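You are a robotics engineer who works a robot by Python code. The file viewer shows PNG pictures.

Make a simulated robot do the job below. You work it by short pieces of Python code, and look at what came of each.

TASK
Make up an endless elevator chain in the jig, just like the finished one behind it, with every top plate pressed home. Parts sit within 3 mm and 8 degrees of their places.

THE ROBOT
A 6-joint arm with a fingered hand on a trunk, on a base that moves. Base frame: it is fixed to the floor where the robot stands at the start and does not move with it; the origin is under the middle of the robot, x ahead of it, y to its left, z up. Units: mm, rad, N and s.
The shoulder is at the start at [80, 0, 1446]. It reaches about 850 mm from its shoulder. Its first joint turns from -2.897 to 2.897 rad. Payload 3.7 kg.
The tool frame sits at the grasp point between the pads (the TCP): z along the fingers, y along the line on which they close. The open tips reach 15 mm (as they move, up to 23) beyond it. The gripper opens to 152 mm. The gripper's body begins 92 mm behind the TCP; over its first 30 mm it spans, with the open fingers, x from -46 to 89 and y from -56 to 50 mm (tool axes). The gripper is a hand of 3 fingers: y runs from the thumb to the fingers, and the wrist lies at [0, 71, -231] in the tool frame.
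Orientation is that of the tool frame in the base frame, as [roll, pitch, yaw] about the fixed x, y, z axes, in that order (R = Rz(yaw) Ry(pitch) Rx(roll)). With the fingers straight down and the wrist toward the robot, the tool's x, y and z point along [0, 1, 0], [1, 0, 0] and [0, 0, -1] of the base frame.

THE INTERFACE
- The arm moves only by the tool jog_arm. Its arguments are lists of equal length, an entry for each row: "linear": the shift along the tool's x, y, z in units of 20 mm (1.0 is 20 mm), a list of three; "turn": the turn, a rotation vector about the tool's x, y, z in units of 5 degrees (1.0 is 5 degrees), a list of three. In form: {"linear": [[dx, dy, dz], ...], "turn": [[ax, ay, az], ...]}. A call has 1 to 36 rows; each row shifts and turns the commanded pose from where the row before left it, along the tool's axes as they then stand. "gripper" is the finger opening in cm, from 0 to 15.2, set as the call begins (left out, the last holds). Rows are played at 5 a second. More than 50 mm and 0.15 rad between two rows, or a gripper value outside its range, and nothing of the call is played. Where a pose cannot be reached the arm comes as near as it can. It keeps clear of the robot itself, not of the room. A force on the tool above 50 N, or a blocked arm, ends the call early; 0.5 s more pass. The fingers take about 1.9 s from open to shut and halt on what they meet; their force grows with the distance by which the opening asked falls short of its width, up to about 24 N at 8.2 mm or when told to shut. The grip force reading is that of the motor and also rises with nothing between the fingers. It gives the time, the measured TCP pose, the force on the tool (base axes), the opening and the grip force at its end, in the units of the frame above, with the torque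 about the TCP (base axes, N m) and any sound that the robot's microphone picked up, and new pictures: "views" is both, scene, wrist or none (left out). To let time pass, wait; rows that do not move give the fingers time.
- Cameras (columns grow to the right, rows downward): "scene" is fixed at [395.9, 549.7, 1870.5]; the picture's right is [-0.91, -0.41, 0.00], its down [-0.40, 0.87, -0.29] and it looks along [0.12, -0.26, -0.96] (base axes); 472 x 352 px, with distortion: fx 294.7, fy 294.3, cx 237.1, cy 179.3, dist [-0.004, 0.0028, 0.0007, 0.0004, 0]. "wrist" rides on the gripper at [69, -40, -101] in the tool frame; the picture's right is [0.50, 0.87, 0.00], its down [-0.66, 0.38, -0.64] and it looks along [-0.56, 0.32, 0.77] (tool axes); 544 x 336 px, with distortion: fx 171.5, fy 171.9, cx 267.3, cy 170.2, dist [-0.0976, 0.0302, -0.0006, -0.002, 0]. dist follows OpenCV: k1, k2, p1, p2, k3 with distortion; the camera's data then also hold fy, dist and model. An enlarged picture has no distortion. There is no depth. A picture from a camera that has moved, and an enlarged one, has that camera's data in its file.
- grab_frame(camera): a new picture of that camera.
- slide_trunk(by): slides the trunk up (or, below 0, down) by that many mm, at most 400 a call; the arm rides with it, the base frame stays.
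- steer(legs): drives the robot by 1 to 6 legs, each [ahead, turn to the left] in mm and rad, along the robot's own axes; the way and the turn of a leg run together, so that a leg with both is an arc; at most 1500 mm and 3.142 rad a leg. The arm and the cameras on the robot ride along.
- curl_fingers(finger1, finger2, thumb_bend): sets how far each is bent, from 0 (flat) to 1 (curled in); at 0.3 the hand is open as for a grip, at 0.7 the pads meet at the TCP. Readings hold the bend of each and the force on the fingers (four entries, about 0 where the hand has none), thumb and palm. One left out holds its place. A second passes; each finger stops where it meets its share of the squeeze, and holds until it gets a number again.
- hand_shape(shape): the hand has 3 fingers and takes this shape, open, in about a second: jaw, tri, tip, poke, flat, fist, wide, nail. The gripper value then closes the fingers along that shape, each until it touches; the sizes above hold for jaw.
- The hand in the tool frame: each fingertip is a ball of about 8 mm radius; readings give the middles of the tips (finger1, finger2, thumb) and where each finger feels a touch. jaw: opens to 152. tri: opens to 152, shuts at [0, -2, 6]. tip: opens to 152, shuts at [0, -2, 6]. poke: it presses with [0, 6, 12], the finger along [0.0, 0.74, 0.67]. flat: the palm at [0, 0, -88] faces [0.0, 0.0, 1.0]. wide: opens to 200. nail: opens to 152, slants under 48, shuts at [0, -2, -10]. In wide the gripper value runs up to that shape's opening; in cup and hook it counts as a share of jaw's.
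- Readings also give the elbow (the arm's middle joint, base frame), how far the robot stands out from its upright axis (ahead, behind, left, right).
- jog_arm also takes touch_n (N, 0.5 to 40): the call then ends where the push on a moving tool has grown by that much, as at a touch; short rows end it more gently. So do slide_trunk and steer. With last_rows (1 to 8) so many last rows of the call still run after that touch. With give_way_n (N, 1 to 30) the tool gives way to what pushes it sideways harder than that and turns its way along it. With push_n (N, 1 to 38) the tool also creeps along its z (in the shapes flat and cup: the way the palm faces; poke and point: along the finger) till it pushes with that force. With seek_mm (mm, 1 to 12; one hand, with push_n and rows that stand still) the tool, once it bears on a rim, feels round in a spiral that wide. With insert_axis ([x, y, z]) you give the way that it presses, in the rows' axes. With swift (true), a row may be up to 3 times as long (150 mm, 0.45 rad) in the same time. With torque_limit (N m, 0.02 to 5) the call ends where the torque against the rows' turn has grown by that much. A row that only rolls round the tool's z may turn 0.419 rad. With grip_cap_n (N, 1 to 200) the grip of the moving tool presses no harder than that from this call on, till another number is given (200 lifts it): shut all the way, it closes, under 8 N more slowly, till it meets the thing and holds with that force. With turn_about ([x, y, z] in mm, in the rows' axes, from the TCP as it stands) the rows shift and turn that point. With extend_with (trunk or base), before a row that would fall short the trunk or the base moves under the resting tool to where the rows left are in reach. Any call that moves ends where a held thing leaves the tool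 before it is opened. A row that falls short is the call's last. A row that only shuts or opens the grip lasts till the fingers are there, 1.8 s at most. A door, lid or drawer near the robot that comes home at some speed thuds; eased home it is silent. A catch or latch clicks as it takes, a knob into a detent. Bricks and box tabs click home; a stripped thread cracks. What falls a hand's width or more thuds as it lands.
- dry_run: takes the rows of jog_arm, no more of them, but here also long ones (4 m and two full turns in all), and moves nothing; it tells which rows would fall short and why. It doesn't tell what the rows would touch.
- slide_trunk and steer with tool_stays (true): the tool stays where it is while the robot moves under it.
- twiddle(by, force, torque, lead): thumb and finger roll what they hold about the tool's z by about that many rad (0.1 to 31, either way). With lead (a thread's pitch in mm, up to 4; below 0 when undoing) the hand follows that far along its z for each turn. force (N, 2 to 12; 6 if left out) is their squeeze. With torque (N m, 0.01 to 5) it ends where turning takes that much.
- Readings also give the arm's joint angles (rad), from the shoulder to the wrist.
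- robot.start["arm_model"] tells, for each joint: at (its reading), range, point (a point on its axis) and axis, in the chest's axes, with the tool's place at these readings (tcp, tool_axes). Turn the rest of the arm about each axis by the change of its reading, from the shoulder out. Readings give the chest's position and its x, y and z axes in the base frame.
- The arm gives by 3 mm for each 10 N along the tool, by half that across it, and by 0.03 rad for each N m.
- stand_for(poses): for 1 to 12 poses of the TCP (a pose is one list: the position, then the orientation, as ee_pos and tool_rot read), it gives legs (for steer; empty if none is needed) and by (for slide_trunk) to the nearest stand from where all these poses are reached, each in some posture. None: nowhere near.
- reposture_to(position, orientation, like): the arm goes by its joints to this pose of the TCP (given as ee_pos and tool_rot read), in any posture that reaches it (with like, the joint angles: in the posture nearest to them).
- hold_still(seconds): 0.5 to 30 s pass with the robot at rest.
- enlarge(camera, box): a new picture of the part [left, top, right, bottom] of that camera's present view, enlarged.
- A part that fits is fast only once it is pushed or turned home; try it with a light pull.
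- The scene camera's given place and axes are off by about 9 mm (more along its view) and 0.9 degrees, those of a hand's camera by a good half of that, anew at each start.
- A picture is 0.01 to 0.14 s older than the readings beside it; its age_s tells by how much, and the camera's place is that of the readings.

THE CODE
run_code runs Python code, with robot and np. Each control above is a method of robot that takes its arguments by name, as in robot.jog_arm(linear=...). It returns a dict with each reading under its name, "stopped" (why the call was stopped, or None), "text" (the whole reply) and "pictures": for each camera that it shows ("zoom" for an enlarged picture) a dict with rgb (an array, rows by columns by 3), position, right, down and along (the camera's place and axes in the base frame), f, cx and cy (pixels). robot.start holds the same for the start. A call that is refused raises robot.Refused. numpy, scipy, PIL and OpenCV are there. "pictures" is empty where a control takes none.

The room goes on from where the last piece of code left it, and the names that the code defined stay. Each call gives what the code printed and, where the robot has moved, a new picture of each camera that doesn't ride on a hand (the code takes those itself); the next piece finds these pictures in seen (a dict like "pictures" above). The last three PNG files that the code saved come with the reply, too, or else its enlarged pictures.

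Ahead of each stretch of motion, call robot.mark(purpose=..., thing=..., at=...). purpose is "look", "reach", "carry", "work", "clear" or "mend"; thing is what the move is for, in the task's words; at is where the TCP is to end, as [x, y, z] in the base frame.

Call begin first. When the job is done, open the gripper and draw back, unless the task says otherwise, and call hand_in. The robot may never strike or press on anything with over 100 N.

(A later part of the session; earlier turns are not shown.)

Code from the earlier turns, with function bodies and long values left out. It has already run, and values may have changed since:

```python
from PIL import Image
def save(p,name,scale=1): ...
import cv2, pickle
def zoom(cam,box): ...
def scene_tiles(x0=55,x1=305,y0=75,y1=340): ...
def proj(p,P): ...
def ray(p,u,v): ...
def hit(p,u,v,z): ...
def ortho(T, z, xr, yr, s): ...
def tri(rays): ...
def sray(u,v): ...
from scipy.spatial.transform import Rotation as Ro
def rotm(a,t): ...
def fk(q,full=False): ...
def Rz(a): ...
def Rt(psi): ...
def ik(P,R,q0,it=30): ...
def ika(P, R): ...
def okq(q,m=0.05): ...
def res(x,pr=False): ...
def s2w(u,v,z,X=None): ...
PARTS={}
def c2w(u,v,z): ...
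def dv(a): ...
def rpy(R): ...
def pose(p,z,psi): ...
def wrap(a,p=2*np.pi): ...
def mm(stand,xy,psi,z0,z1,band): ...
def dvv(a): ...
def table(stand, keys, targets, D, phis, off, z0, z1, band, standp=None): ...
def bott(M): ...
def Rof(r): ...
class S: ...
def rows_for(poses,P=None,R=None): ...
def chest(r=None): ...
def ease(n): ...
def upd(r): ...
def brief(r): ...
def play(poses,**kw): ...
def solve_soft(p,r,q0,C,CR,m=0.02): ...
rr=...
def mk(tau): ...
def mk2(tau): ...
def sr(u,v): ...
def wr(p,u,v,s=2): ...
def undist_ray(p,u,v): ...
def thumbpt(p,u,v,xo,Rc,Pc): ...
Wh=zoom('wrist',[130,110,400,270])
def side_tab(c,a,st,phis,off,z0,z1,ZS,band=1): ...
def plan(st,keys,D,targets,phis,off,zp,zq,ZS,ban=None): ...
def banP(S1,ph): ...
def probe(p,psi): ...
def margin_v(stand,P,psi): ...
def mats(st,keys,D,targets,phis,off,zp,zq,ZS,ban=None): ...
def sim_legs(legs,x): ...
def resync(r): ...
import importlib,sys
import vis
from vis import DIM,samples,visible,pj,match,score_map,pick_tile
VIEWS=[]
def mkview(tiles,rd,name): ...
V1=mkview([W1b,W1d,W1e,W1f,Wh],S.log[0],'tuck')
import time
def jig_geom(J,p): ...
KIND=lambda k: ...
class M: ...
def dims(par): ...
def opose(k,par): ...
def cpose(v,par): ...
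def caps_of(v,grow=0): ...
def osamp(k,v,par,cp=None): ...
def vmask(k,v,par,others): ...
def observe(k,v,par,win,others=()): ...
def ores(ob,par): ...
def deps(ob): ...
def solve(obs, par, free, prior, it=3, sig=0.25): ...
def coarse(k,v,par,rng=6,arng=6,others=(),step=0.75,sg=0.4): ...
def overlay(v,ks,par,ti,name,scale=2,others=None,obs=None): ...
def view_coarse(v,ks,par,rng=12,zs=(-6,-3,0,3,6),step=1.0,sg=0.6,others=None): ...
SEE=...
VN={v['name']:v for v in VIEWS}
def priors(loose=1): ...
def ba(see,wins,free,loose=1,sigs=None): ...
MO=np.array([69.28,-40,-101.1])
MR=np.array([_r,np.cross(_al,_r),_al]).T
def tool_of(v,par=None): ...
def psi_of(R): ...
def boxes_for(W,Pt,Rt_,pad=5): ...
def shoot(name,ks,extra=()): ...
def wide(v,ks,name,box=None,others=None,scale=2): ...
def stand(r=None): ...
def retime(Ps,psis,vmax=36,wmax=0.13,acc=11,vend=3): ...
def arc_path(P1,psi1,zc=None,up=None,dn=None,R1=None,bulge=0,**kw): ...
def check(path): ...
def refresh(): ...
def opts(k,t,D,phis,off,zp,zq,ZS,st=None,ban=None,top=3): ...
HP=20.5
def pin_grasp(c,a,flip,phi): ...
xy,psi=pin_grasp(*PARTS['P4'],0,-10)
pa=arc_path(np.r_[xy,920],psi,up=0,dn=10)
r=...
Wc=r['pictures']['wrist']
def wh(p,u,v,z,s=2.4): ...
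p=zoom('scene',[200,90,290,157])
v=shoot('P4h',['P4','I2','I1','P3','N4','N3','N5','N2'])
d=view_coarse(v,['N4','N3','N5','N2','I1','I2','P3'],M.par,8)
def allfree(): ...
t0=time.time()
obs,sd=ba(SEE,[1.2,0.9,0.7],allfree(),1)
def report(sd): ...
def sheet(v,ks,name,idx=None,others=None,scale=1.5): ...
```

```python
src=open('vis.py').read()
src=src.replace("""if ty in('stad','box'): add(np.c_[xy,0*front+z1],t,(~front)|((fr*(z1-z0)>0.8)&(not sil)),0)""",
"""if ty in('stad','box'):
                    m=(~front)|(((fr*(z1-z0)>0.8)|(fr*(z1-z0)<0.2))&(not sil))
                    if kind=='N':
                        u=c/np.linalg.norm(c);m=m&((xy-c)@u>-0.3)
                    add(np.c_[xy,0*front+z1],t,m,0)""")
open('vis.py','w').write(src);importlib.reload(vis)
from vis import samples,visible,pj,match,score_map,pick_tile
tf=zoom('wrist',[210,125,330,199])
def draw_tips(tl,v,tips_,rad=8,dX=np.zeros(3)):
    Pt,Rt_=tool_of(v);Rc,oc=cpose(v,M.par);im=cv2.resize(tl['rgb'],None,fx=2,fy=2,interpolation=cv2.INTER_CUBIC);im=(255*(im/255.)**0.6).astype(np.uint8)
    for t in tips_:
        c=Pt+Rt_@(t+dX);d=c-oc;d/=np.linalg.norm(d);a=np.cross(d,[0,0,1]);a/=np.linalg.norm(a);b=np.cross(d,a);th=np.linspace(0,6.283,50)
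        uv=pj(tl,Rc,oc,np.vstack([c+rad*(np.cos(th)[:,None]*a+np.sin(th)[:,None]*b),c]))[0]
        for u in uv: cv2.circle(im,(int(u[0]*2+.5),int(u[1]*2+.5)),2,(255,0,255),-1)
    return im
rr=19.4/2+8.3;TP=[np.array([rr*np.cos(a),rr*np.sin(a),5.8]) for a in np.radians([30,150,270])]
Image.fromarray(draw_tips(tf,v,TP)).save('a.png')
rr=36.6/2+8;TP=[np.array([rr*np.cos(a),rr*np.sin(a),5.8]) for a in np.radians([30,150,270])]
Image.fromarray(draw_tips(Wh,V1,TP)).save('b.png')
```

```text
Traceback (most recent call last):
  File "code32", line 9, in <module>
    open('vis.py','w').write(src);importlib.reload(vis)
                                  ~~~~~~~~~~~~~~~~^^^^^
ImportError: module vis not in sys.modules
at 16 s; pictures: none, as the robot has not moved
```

```python
def loadvis():
    ns={};exec(open('vis.py').read(),ns)
    for k in('samples','visible','pj','match','score_map','pick_tile','sdf'): globals()[k]=ns[k]
loadvis()
tf=zoom('wrist',[210,125,330,199])
def draw_tips(tl,v,tips_,rad=8,dX=np.zeros(3)):
    Pt,Rt_=tool_of(v);Rc,oc=cpose(v,M.par);im=cv2.resize(tl['rgb'],None,fx=2,fy=2,interpolation=cv2.INTER_CUBIC);im=(255*(im/255.)**0.6).astype(np.uint8)
    for t in tips_:
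        c=Pt+Rt_@(t+dX);d=c-oc;d/=np.linalg.norm(d);a=np.cross(d,[0,0,1]);a/=np.linalg.norm(a);b=np.cross(d,a);th=np.linspace(0,6.283,50)
        uv=pj(tl,Rc,oc,np.vstack([c+rad*(np.cos(th)[:,None]*a+np.sin(th)[:,None]*b),c]))[0]
        for u in uv: cv2.circle(im,(int(u[0]*2+.5),int(u[1]*2+.5)),2,(255,0,255),-1)
    return im
rr=19.4/2+8.3;TP=[np.array([rr*np.cos(a),rr*np.sin(a),5.8]) for a in np.radians([30,150,270])]
Image.fromarray(draw_tips(tf,v,TP)).save('a.png')
rr=36.6/2+8;TP=[np.array([rr*np.cos(a),rr*np.sin(a),5.8]) for a in np.radians([30,150,270])]
Image.fromarray(draw_tips(Wh,V1,TP)).save('b.png')
```

```text
at 16 s; pictures: a.png, b.png
```

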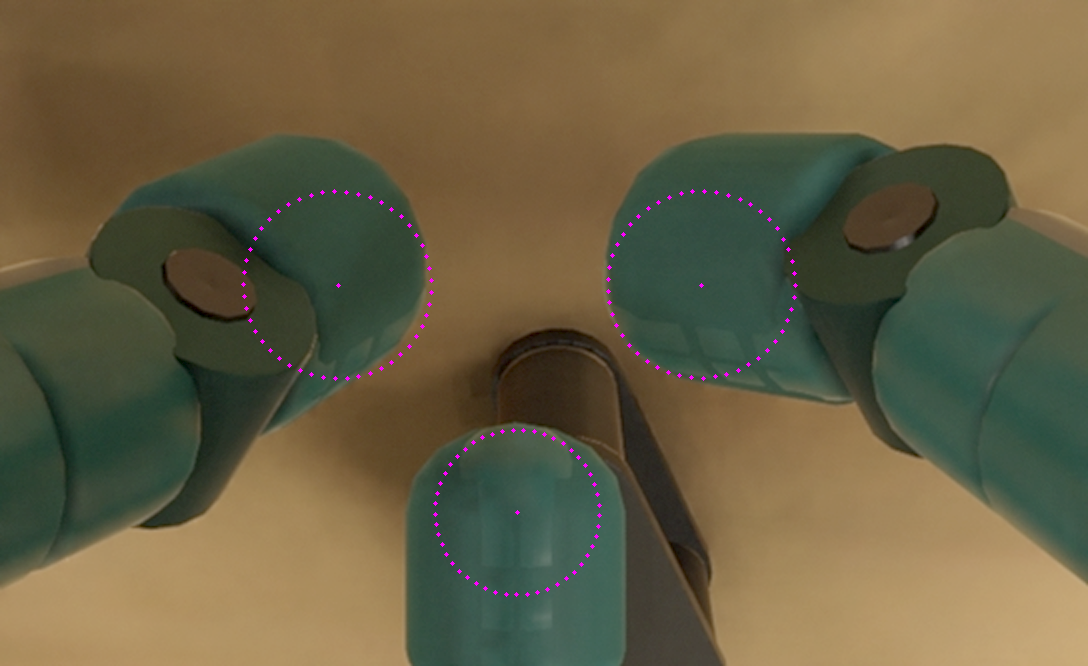

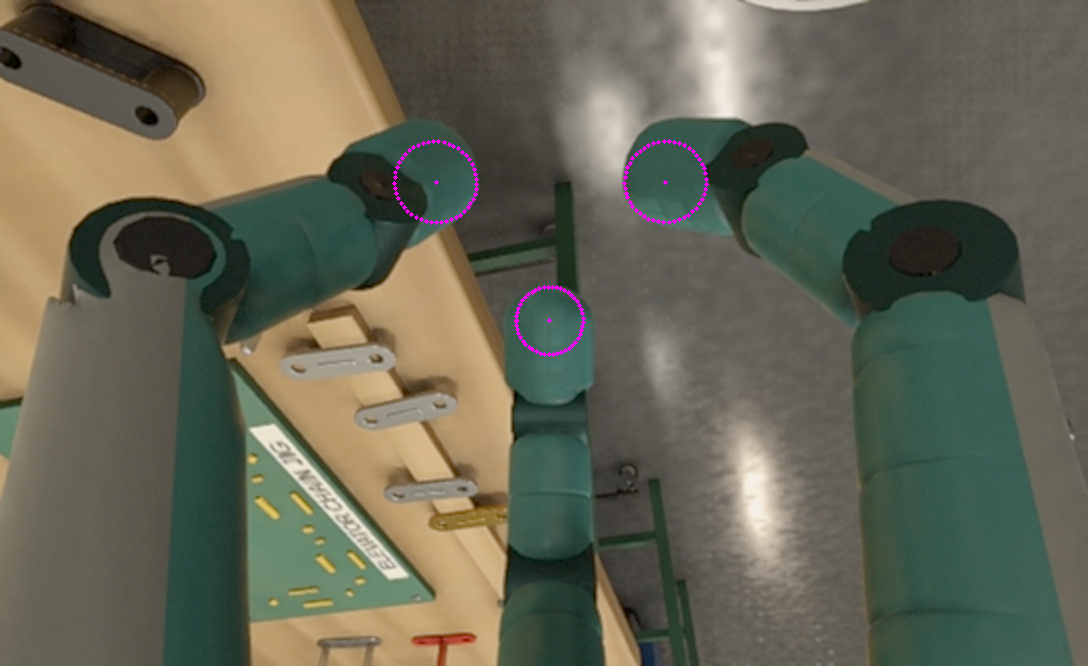

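```python
def set_off(v):
    Pt,R=tool_of(v);S.off=S.P-Pt;S.dpsi=wrap(psi_of(S.R)-psi_of(R));return Pt,R
def goal(xy,z,psi): return np.r_[xy,z]+S.off,psi+S.dpsi
def fit(v,ks,free,wins=(1.8,1.2,0.8,0.6),others=None,pr=None,loose=1):
    p=priors(loose);p.update(pr or {})
    for win in wins:
        obs=[observe(k,v,M.par,win,others or ks) for k in ks];obs=[o for o in obs if o and len(o['idx'])>8]
        sd=solve(obs,M.par,free,p,it=2,sig=max(0.15,win/3))
    q={o['k']:(int((np.abs(ores(o,M.par))<0.25).sum()),o['nvis']) for o in obs}
    return q,sd
set_off(v);print(S.off,np.degrees(S.dpsi))
ZT=M.par['ZT'][0];ZJ=M.par['ZJ'][0]
xy,psi=pin_grasp(M.par['P4'][:2],M.par['P4'][2],0,-10)
P1_,ps=goal(xy,ZT+24+6,psi);print(P1_,np.degrees(ps))
pa=arc_path(P1_,ps,up=0,dn=26,vmax=25)
if check(pa):
    robot.mark(purpose='reach',thing='pin link',at=P1_.tolist())
    r=play(pa);brief(r)
    v=shoot('P4g',['P4','I2','I1'],extra=[[215,125,325,193]])
    d=view_coarse(v,['P4'],M.par,4,(-2,0,2));print(d);M.par['v_P4g'][:3]-=d
    print(fit(v,['P4','I2','I1'],['v_P4g'],loose=2)[0],M.par['v_P4g'])
    Pt,R=set_off(v);print('pin in tool',R.T@(np.r_[xy,ZT+24]-Pt),np.degrees(psi_of(R)-psi))
    sheet(v,['P4','I2','I1'],'a.png',[0,len(v['tiles'])-1],scale=2)
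```

```text
[-2.89672836  1.64969893 -0.07184299] -0.174181204617151
[629.639304     6.79090104 881.55932843] 83.5424243552149
rows 7 margin 0.41 end 0.69 every row is in reach
t 17.4 pos [628.4, 5.1, 880.2] psi 83.32 tilt [-0.14  0.28] F [-0.6, 0.1, -0.3] w 19.4 g 0.2 stop None cmd [629.6   6.8 881.6]
[ 0. -1.  0.]
{'P4': (105, 126), 'I2': (216, 241), 'I1': (281, 339)} [ 2.74136020e-01  1.00185635e+00  3.05221411e-01  2.57849960e-03
 -2.94383745e-04 -1.88824051e-03]
pin in tool [-2.21768289 -0.79705657  5.52226142] -0.39864207368969873
at 17 s; pictures: scene, a.png
```

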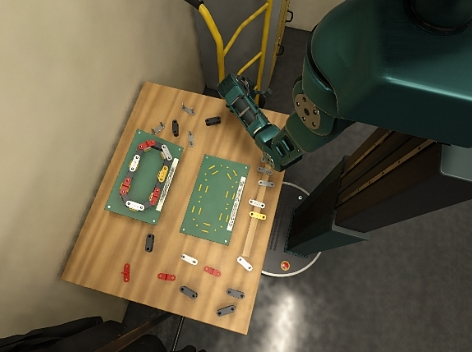

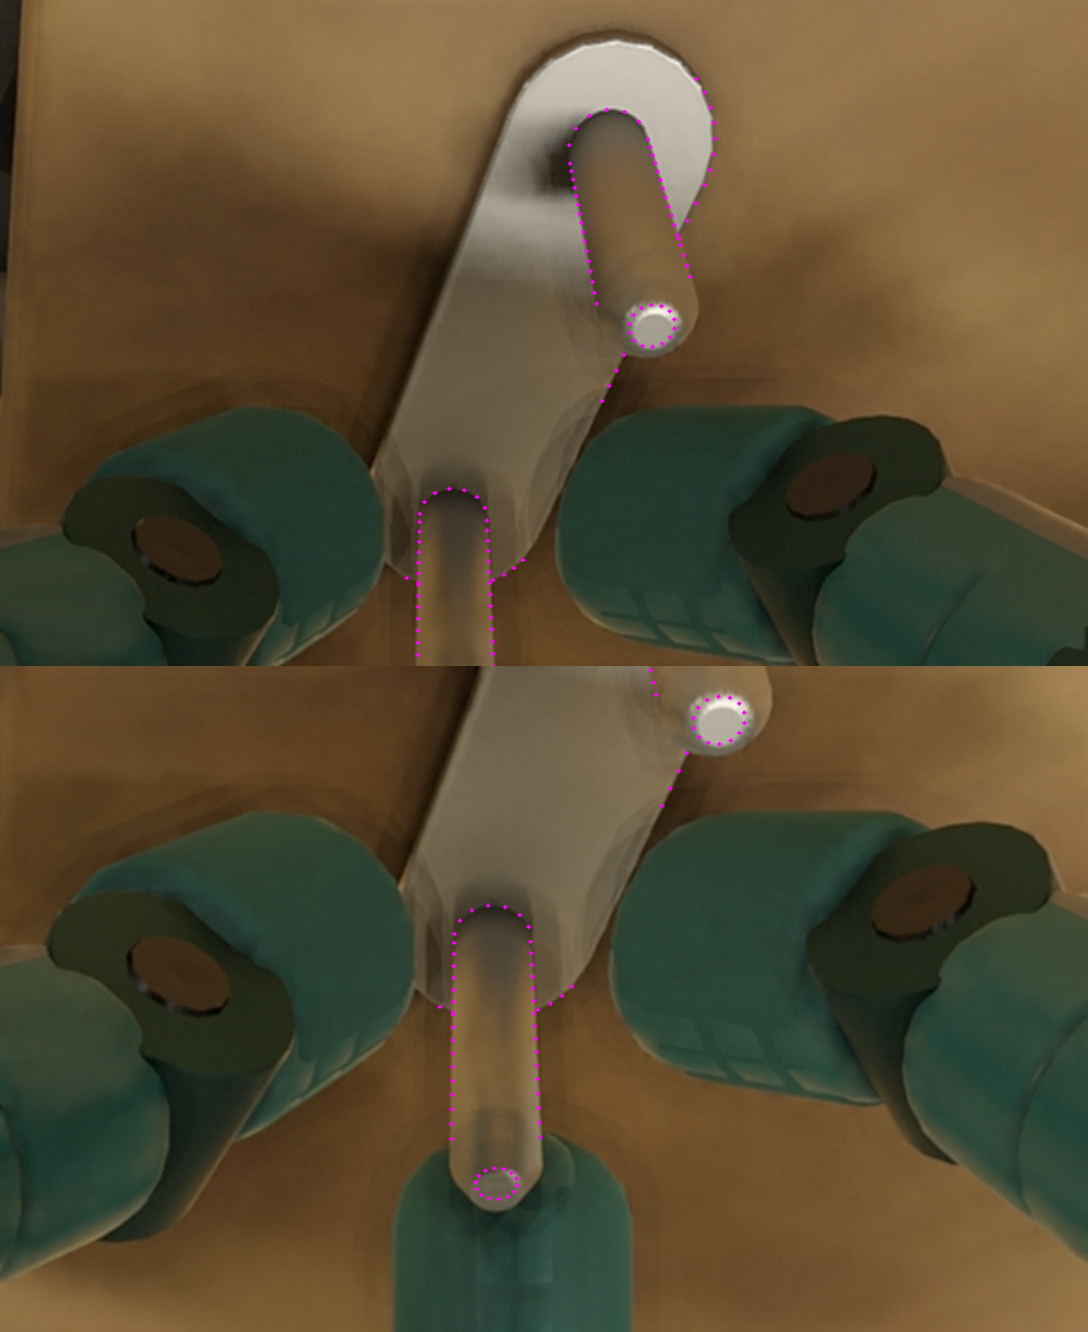

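```python
print(S.off,np.degrees(S.dpsi))
def nudge(P1,psi1,n=1,R1=None,**kw):
    P0=S.P.copy();R0=S.R.copy();R1=Rt(psi1) if R1 is None else R1;w=Ro.from_matrix(R1@R0.T).as_rotvec()
    return play([(P0+(P1-P0)*t,Ro.from_rotvec(w*t).as_matrix()@R0) for t in np.arange(1,n+1)/n],**kw)
def fkpose(r):
    C,CR=chest(r);p,R=fk(np.array(r['joint angles']));return C+CR@p,CR@R
P1_,ps=goal(xy,ZT+24+6,psi)
r=nudge(P1_,ps);brief(r)
v=shoot('P4g2',['P4','I2','I1'],extra=[[215,125,325,193]])
print(fit(v,['P4','I2','I1'],['v_P4g2'],loose=2)[0],M.par['v_P4g2'])
Pt,R=set_off(v);print('pin in tool',R.T@(np.r_[xy,ZT+24]-Pt),np.degrees(psi_of(R)-psi),S.off)
for n in ('P4h','P4g','P4g2'):
    w=VN[n];Rn=w['R']@MR.T;print(n,'vis',tool_of(w)[0].round(2),'cam',(w['o']-Rn@MO).round(2),'ee',w['rd']['ee_pos'],'fk',fkpose(w['rd'])[0].round(2), np.degrees([psi_of(tool_of(w)[1]),psi_of(Rn),psi_of(Rof(w['rd'])),psi_of(fkpose(w['rd'])[1])]).round(2))
sheet(v,['P4','I2','I1'],'a.png',[len(v['tiles'])-1],scale=2)
```

```text
[-0.80816106  0.6426092   0.38988609] 0.22446086907256044
t 17.9 pos [631.9, 4.2, 882.1] psi 83.95 tilt [-0.14  0.28] F [0.1, 0.1, -0.1] w 19.4 g 0.1 stop None cmd [631.7   5.8 882. ]
{'P4': (104, 128), 'I2': (217, 240), 'I1': (279, 339)} [ 0.89635948 -0.19427387  0.88052168  0.00132911  0.00144796 -0.00172391]
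pin in tool [-0.04701485  0.72019146  5.92624152] 0.0820562798810591 [-0.69913462  1.38350267  0.46701391]
P4h vis [648.13  50.84 920.07] cam [648.95  50.55 919.49] ee [646.6, 51.8, 920.7] fk [647.28  52.23 919.28] [74.9  74.91 74.84 74.99]
P4g vis [630.45   6.15 881.17] cam [630.08   5.02 880.76] ee [628.4, 5.1, 880.2] fk [629.55   6.89 880.44] [83.32 83.43 83.32 83.4 ]
P4g2 vis [632.43   4.4  881.55] cam [631.62   4.59 880.74] ee [631.9, 4.2, 882.1] fk [631.69   5.54 880.58] [83.8  83.9  83.95 83.91]
at 18 s; pictures: scene, a.png
```

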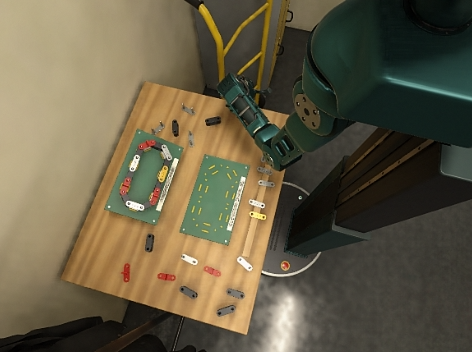

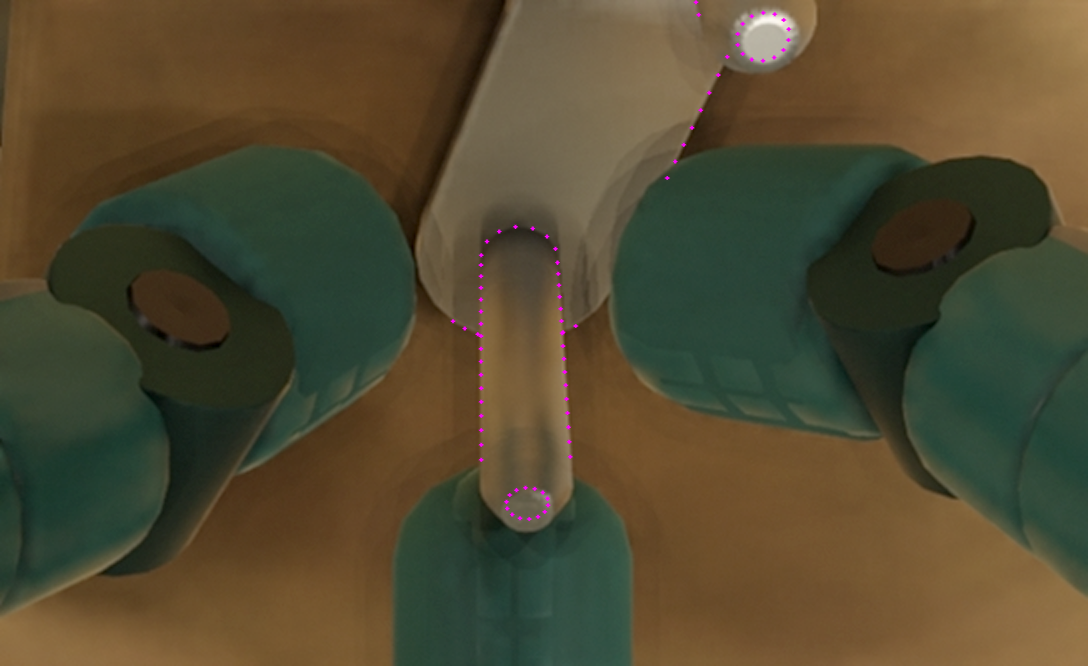

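```python
def grip(w,**kw):
    r=robot.jog_arm(linear=[[0,0,0]],turn=[[0,0,0]],gripper=w,**kw);return upd(r)
r=grip(0,grip_cap_n=16);brief(r);print(r['text'])
M.par['P4h']=np.r_[M.par['P4'],ZT,0,0]
v=shoot('P4c',['P4h','I2','I1'],extra=[[215,125,325,193]])
print(fit(v,['I2','I1'],['v_P4c'],loose=2)[0],M.par['v_P4c'])
print(fit(v,['P4h'],['P4h'],pr={'P4h':(M.par['P4h'].copy(),[5,5,.2,2,.1,.1])}),M.par['P4h']-np.r_[M.par['P4'],ZT,0,0])
sheet(v,['P4h'],'a.png',[0,len(v['tiles'])-1],scale=2)
```

```text
t 19.2 pos [631.9, 4.2, 881.9] psi 83.95 tilt [-0.14  0.28] F [-0.1, 0.7, -0.1] w 2.6 g 16.0 stop None cmd [631.7   5.8 882. ]
clock: 19.2
ee_pos: [631.9, 4.2, 881.9]
tool_rot: [3.137, -0.003, 3.036]
contact_force: [-0.1, 0.7, -0.1]
mean force: [0.12, -0.14, 0.38]
moment: [0.0, -0.03, -0.01]
grip_width: 2.6
grasp_force: 16.0
shape: jaw
bend: [0.7, 0.7, 0.69]
finger forces: [14.6, 14.8, 0.0, 0.1, 13.4, 0.0]
fingertips: [[8.1, 4.8, 5.7], [-7.5, 4.9, 6.5], [0.4, -7.9, 4.0]]
touch: [[3.2, 3.1, 6.3], [-2.6, 2.4, 5.7], [0.0, -2.2, 5.0]]
joint angles: [0.73, 0.07, 0.0, 1.539, -0.634, -1.312, -1.963]
elbow: [419.0, 216.0, 1138.9]
joints allow a turn about the tool's z of: [1.222, -0.698]
trunk travel left (down, up): [-835.0, 5.0]
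robot x, y, heading: [290.4, 232.8, 0.16]
stands out: [376.0, 268.0, 304.0, 339.0]
chest position: [290.0, 236.2, 1474.3]
chest axes: [[0.9877, 0.1564, -0.0001], [-0.1564, 0.9877, 0.0002], [0.0002, -0.0002, 1.0]]
{'I2': (221, 240), 'I1': (282, 334)} [ 0.95294079 -0.21170149  0.81109245  0.00107519  0.00106179 -0.00160949]
({'P4h': (79, 97)}, {'P4h': array([0.20878982, 0.17807162, 0.00541487, 0.44285764, 0.00463079,
       0.00504446])}) [-0.44069365 -1.04758722  0.01084096  0.50479494 -0.04103752 -0.01339689]
at 19 s; pictures: scene, a.png
```

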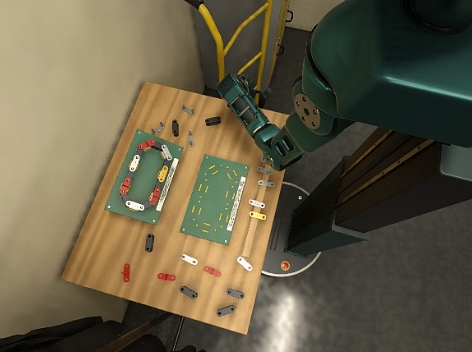

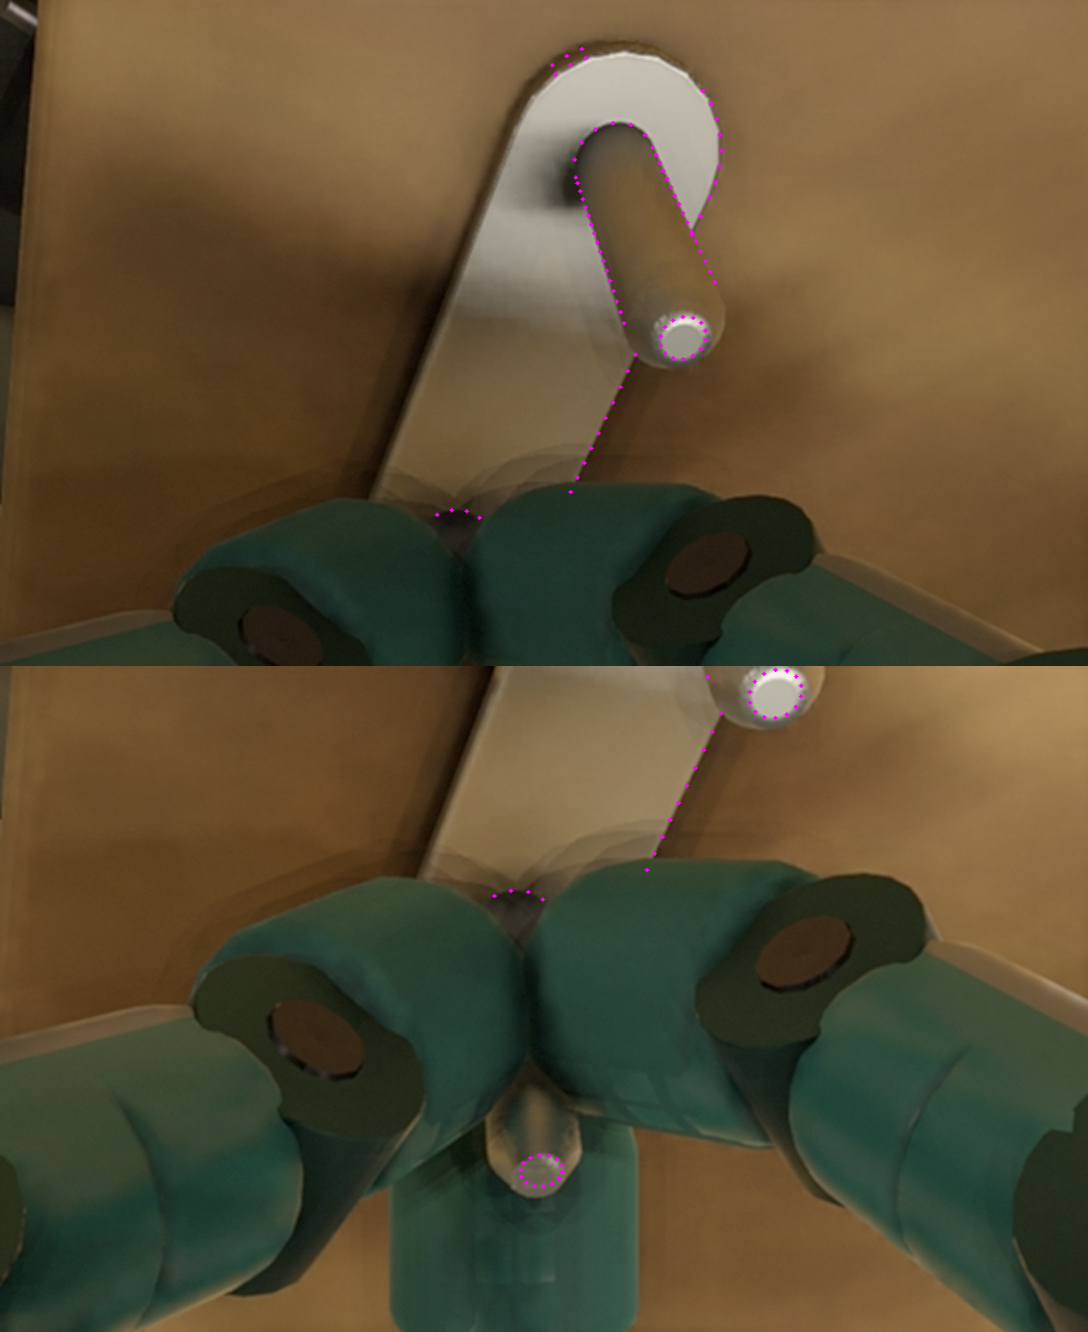

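```python
src=open('vis.py').read()
src=src.replace("m=(~front)|(((fr*(z1-z0)>0.8)|(fr*(z1-z0)<0.2))&(not sil))","m=(~front)|(not sil)")
open('vis.py','w').write(src);loadvis()
def to6(R,t):
    z=R[:,2];ax=np.cross([0,0,1],z);s=np.linalg.norm(ax);w=ax/s*np.arcsin(s) if s>1e-9 else np.zeros(3)
    Ry=Ro.from_rotvec(w).as_matrix().T@R;return np.array([t[0],t[1],np.arctan2(Ry[1,0],Ry[0,0]),t[2],w[0],w[1]])
def set_held(k,v):
    Pt,R=tool_of(v);Ro_,t=opose(k,M.par);S.hR=R.T@Ro_;S.ht=R.T@(t-Pt)
def tool_for(Robj,tobj):
    R=Robj@S.hR.T;return tobj-R@S.ht,R
def set_off(v):
    Pt,R=tool_of(v);S.off=S.P-Pt;S.dpsi=wrap(psi_of(S.R)-psi_of(R));S.dR=S.R@R.T;return Pt,R
def target_pose(t,flip,h):
    c,a=jig_geom(M.par['J'],M.par['d_p'][0])[t];return Rz(a+np.pi*flip),np.r_[c,M.par['ZJ'][0]+h]
set_held('P4h',v);set_off(v);print(S.ht,S.off)
Pt,R=tool_for(*target_pose('N3',0,7));P1_=Pt+S.off;R1=Rz(S.dpsi)@R
print(P1_,np.degrees(psi_of(R1)),np.degrees(R1[:2,2]))
pa=arc_path(P1_,psi_of(R1),zc=S.P[2]+52,up=25,dn=18,R1=R1,vmax=32)
if check(pa):
    robot.mark(purpose='carry',thing='pin link',at=(P1_-[0,0,7]).tolist())
    r=play(pa,views='wrist');brief(r);save(r['pictures']['wrist'],'b.png',2.4)
    Pf,Rf=np.array(r['ee_pos']),Rof(r);M.par['P4h']=to6(Rf@S.hR,Pf+Rf@S.ht)
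    v=shoot('P4p',['P4h','N3','N4','N2','N5'])
    NN=['N3','N4','N2','N5'];oth=NN+['P4h']
    d=view_coarse(v,NN,M.par,4,(-2,0,2),others=oth);print(d);M.par['v_P4p'][:3]-=d
    print(fit(v,NN,['v_P4p'],loose=2,others=oth)[0],M.par['v_P4p'])
    Pt,R=set_off(v);M.par['P4h']=to6(R@S.hR,Pt+R@S.ht);p0=M.par['P4h'].copy()
    print(fit(v,['P4h'],['P4h'],pr={'P4h':(p0,[5,5,.2,2,.1,.1])}),M.par['P4h']-p0)
    print('vs nest',(M.par['P4h']-to6(*target_pose('N3',0,0))).round(3))
    sheet(v,oth,'a.png',[0,1],scale=2)
```

```text
[20.51165819 -4.01634699 29.22001835] [-0.80193338  1.40034643  0.70290645]
[639.30534305 278.97902854 896.17800304] 133.98233879218847 [-2.61050028  1.00785172]
rows 15 margin 0.39 end 0.41 every row is in reach
t 22.7 pos [641.1, 279.1, 895.7] psi 133.86 tilt [-2.88  1.09] F [-0.3, 0.1, -0.2] w 2.5 g 16.1 stop None cmd [639.3 279.  896.2]
[0. 0. 0.]
{'N3': (23, 32), 'N4': (70, 77), 'N2': (17, 18), 'N5': (45, 65)} [ 3.09881377e-01 -4.45451275e-01  7.18044183e-01  1.37748179e-03
  1.12070640e-03 -3.83740811e-05]
({'P4h': (98, 132)}, {'P4h': array([0.10108548, 0.19895175, 0.0053748 , 0.40043384, 0.00473099,
       0.00427391])}) [ 0.44477187  0.06724148 -0.00425954 -0.13717841 -0.00143706 -0.00862934]
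vs nest [ 1.025e+00  5.720e-01 -6.000e-03  7.655e+00  0.000e+00 -4.000e-03]
at 23 s; pictures: scene, b.png, a.png
```

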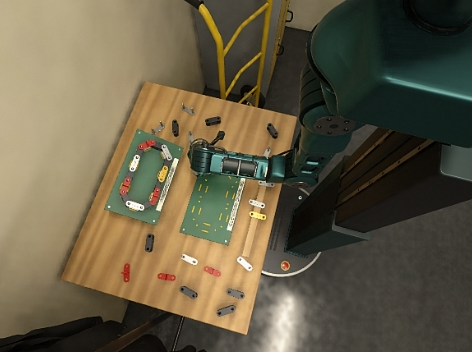

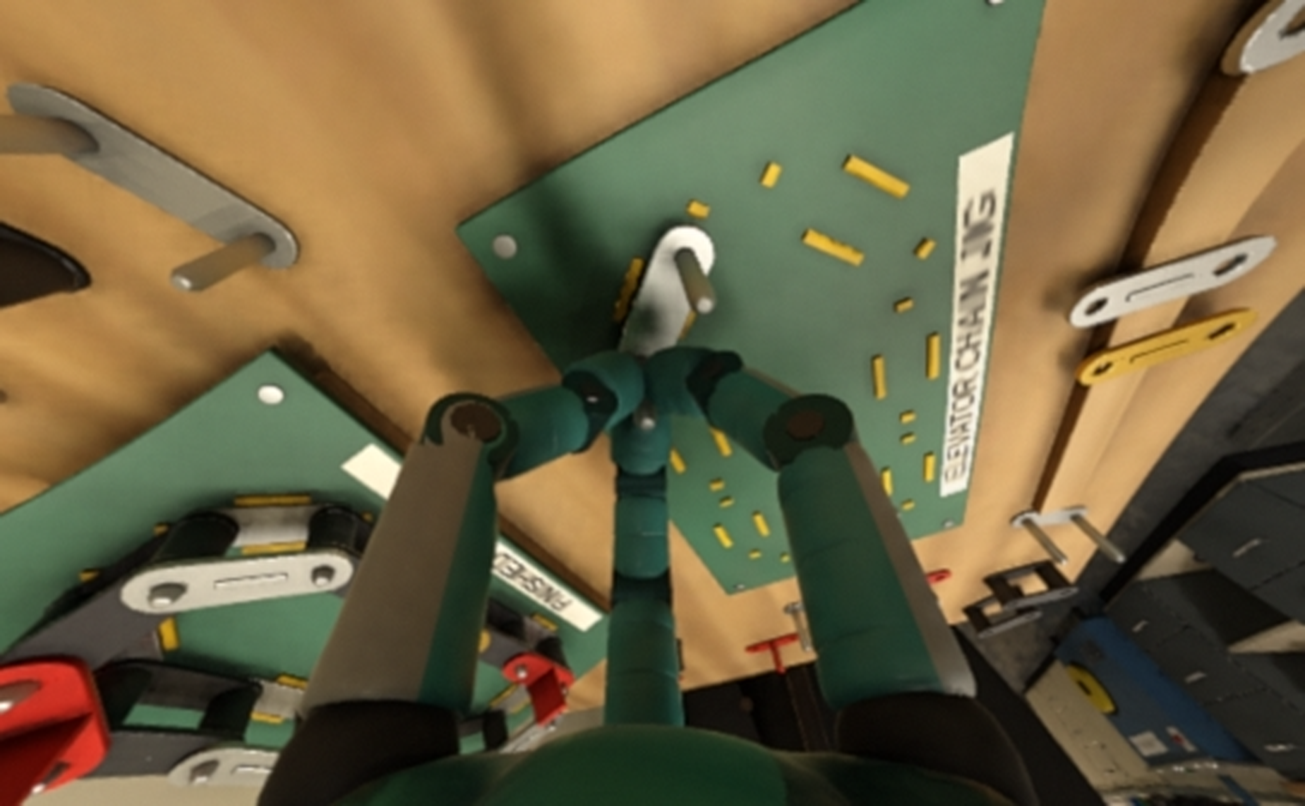

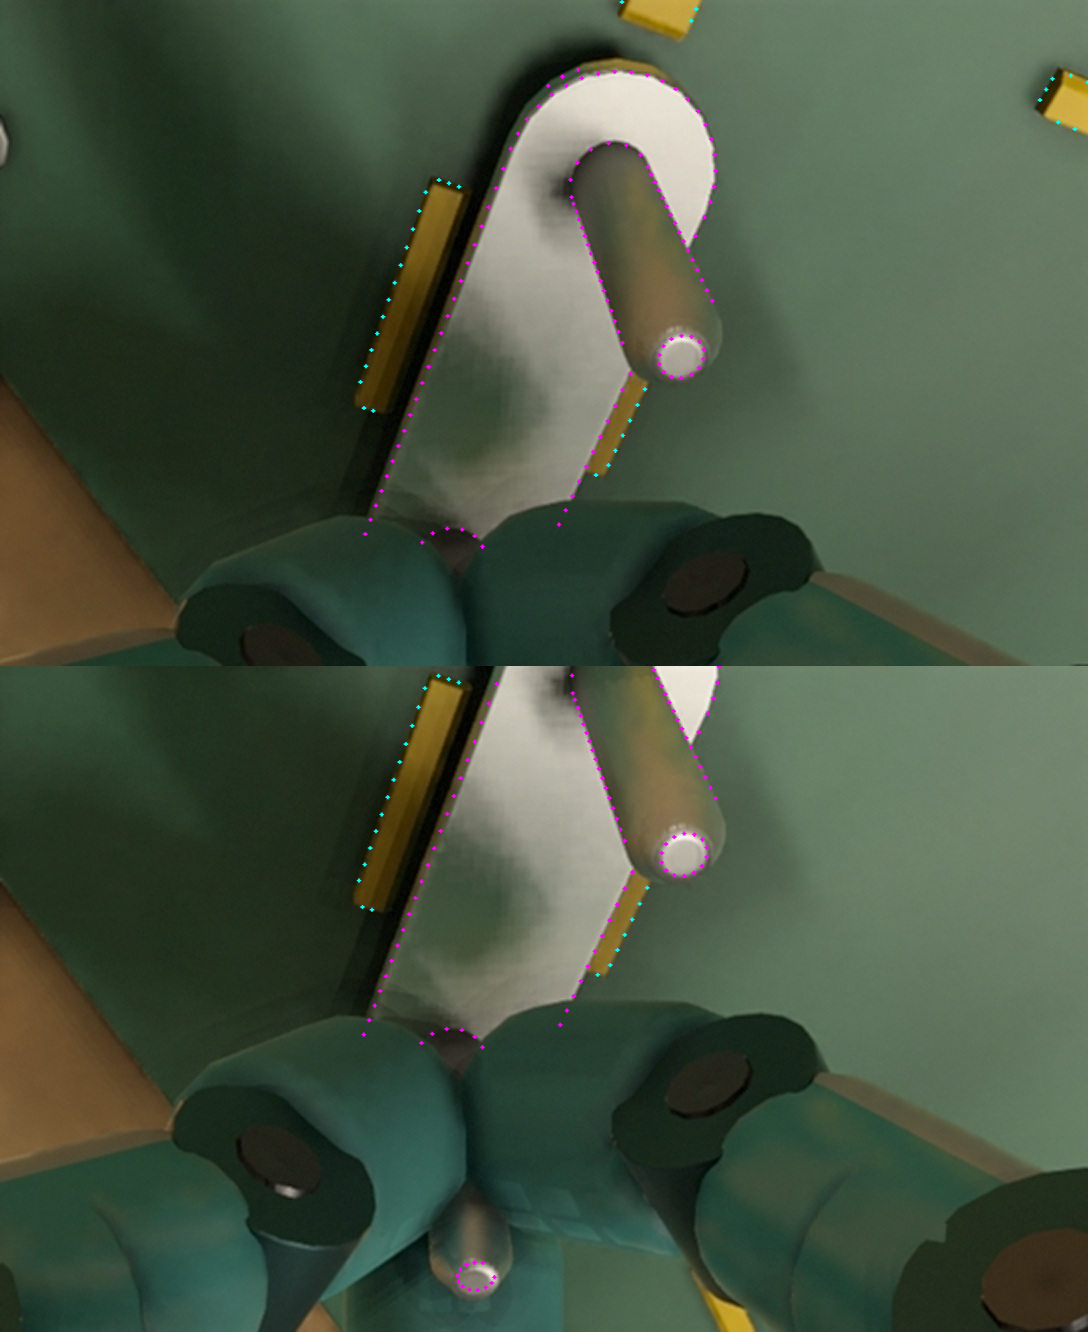

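```python
def cmd_for(t,flip,h,dxy=(0,0),tgt=None):
    Ro_,to=tgt or target_pose(t,flip,0);Pt,R=tool_for(Ro_,to+np.r_[dxy,h]);return Pt+S.off,S.dR@R
def measure(name,held,refs,others=(),extra=(),sh=None,rng=4,quiet=False):
    Pf,Rf=np.array(S.last['ee_pos']),Rof(S.last)
    if held: M.par[held]=to6(Rf@S.hR,Pf+Rf@S.ht)
    ks=([held] if held else [])+list(refs);v=shoot(name,sh or ks,extra);oth=ks+list(others);n='v_'+v['name']
    d=view_coarse(v,refs,M.par,rng,(-2,0,2),others=oth);M.par[n][:3]-=d
    q=fit(v,refs,[n],loose=2,others=oth)[0];Pt,R=set_off(v)
    if not quiet: print(v['name'],'coarse',d,q,(M.par[n]*[1,1,1,1e3,1e3,1e3]).round(1),'off',S.off.round(1))
    if held:
        p0=to6(R@S.hR,Pt+R@S.ht);M.par[held]=p0.copy()
        q,sd=fit(v,[held],[held],pr={held:(p0,[4,4,.1,1.5,.05,.05])},others=oth);set_held(held,v)
        if not quiet: print(' held',q,'moved',fmt6(M.par[held]-p0),'sd',fmt6(sd[held]))
    v['oth']=oth;return v
def fmt6(x): return 'xy %.2f %.2f yaw %.2f z %.2f tilt %.2f %.2f'%(x[0],x[1],np.degrees(wrap(x[2],np.pi)),x[3],np.degrees(x[4]),np.degrees(x[5]))
set_held('P4h',v)
r=play([cmd_for('N3',0,h) for h in (5.5,3.5,1.5,0,-1.2)],touch_n=4);brief(r);print(r['text'].split('\n')[-6:])
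v=measure('P4d','P4h',NN);print('vs nest',fmt6(M.par['P4h']-to6(*target_pose('N3',0,0))))
sheet(v,v['oth'],'a.png',[0],scale=2)
```

```text
t 24.2 pos [638.8, 277.6, 888.8] psi 134.15 tilt [-2.76  1.12] F [0.9, 1.1, 2.5] w 2.7 g 16.6 stop None cmd [638.3 278.5 887.3]
["joints allow a turn about the tool's z of: [1.047, -0.698]", 'trunk travel left (down, up): [-835.0, 5.0]', 'robot x, y, heading: [290.4, 232.8, 0.16]', 'stands out: [408.0, 268.0, 304.0, 304.0]', 'chest position: [289.8, 236.6, 1474.4]', 'chest axes: [[0.9877, 0.1565, 0.0], [-0.1565, 0.9877, -0.0002], [0.0, 0.0002, 1.0]]']
P4d coarse [0. 0. 0.] {'N3': (16, 36), 'N4': (49, 77), 'N2': (9, 12), 'N5': (13, 60)} [ 0.   0.6  0.3 -2.5 -0.1 -0.7] off [-1.9  1.5 -0.6]
 held {'P4h': (116, 133)} moved xy -0.58 -0.49 yaw -0.20 z 1.19 tilt -1.59 1.59 sd xy 0.09 0.18 yaw 0.25 z 0.38 tilt 0.27 0.24
vs nest xy -0.03 -1.15 yaw 0.01 z 0.50 tilt -1.72 1.30
at 24 s; pictures: scene, a.png
```

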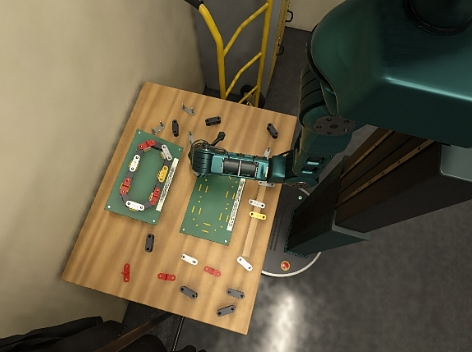

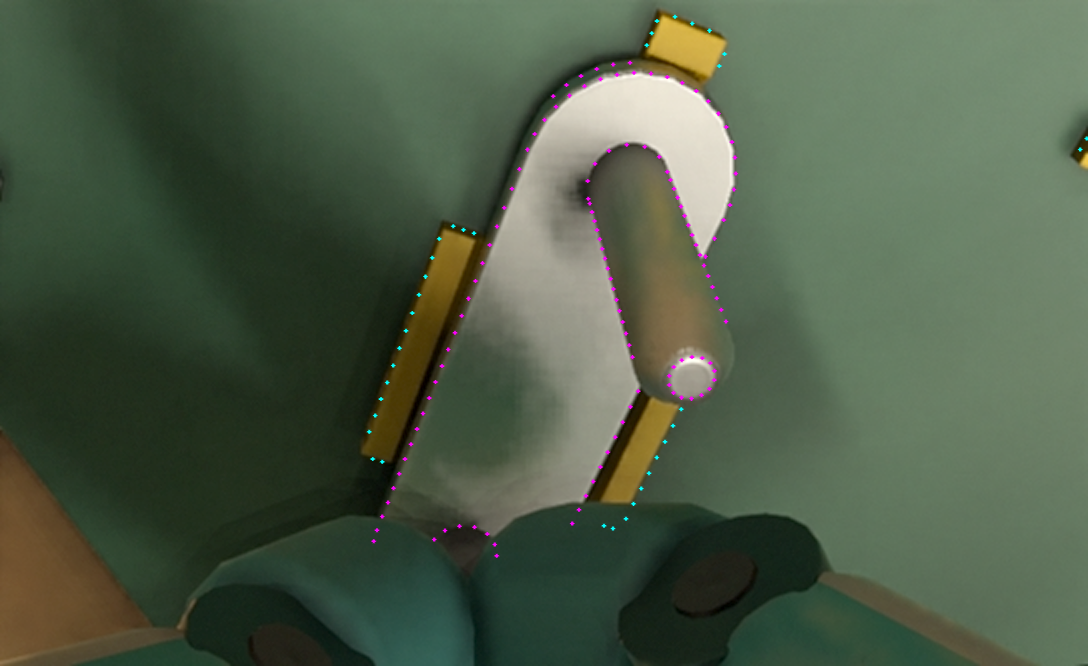

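```python
print([np.round(t['position'],1).tolist() for t in v['tiles']],[t['age_s'] for t in v['tiles']])
sheet(v,v['oth'],'a.png',scale=1.4)
v2=measure('P4e','P4h',NN);print('vs nest',fmt6(M.par['P4h']-to6(*target_pose('N3',0,0))))
sheet(v2,v2['oth'],'b.png',scale=1.4)
```

```text
[[623.5, 197.7, 988.3], [623.5, 197.7, 988.3], [623.5, 197.7, 988.3], [623.5, 197.7, 988.3], [623.5, 197.7, 988.3], [623.5, 197.7, 988.3]] [0.019, 0.019, 0.019, 0.019, 0.019, 0.019]
P4e coarse [0. 0. 0.] {'N3': (25, 35), 'N4': (59, 77), 'N2': (8, 12), 'N5': (14, 60)} [-0.2  0.8  0.5 -3.5 -0.1 -2. ] off [-1.8  1.5 -0.7]
 held {'P4h': (118, 133)} moved xy 0.03 -0.10 yaw 0.06 z 0.22 tilt 0.00 -0.06 sd xy 0.09 0.17 yaw 0.24 z 0.35 tilt 0.27 0.24
vs nest xy -0.13 -1.25 yaw -0.01 z 0.85 tilt -1.78 1.24
at 24 s; pictures: a.png, b.png
```

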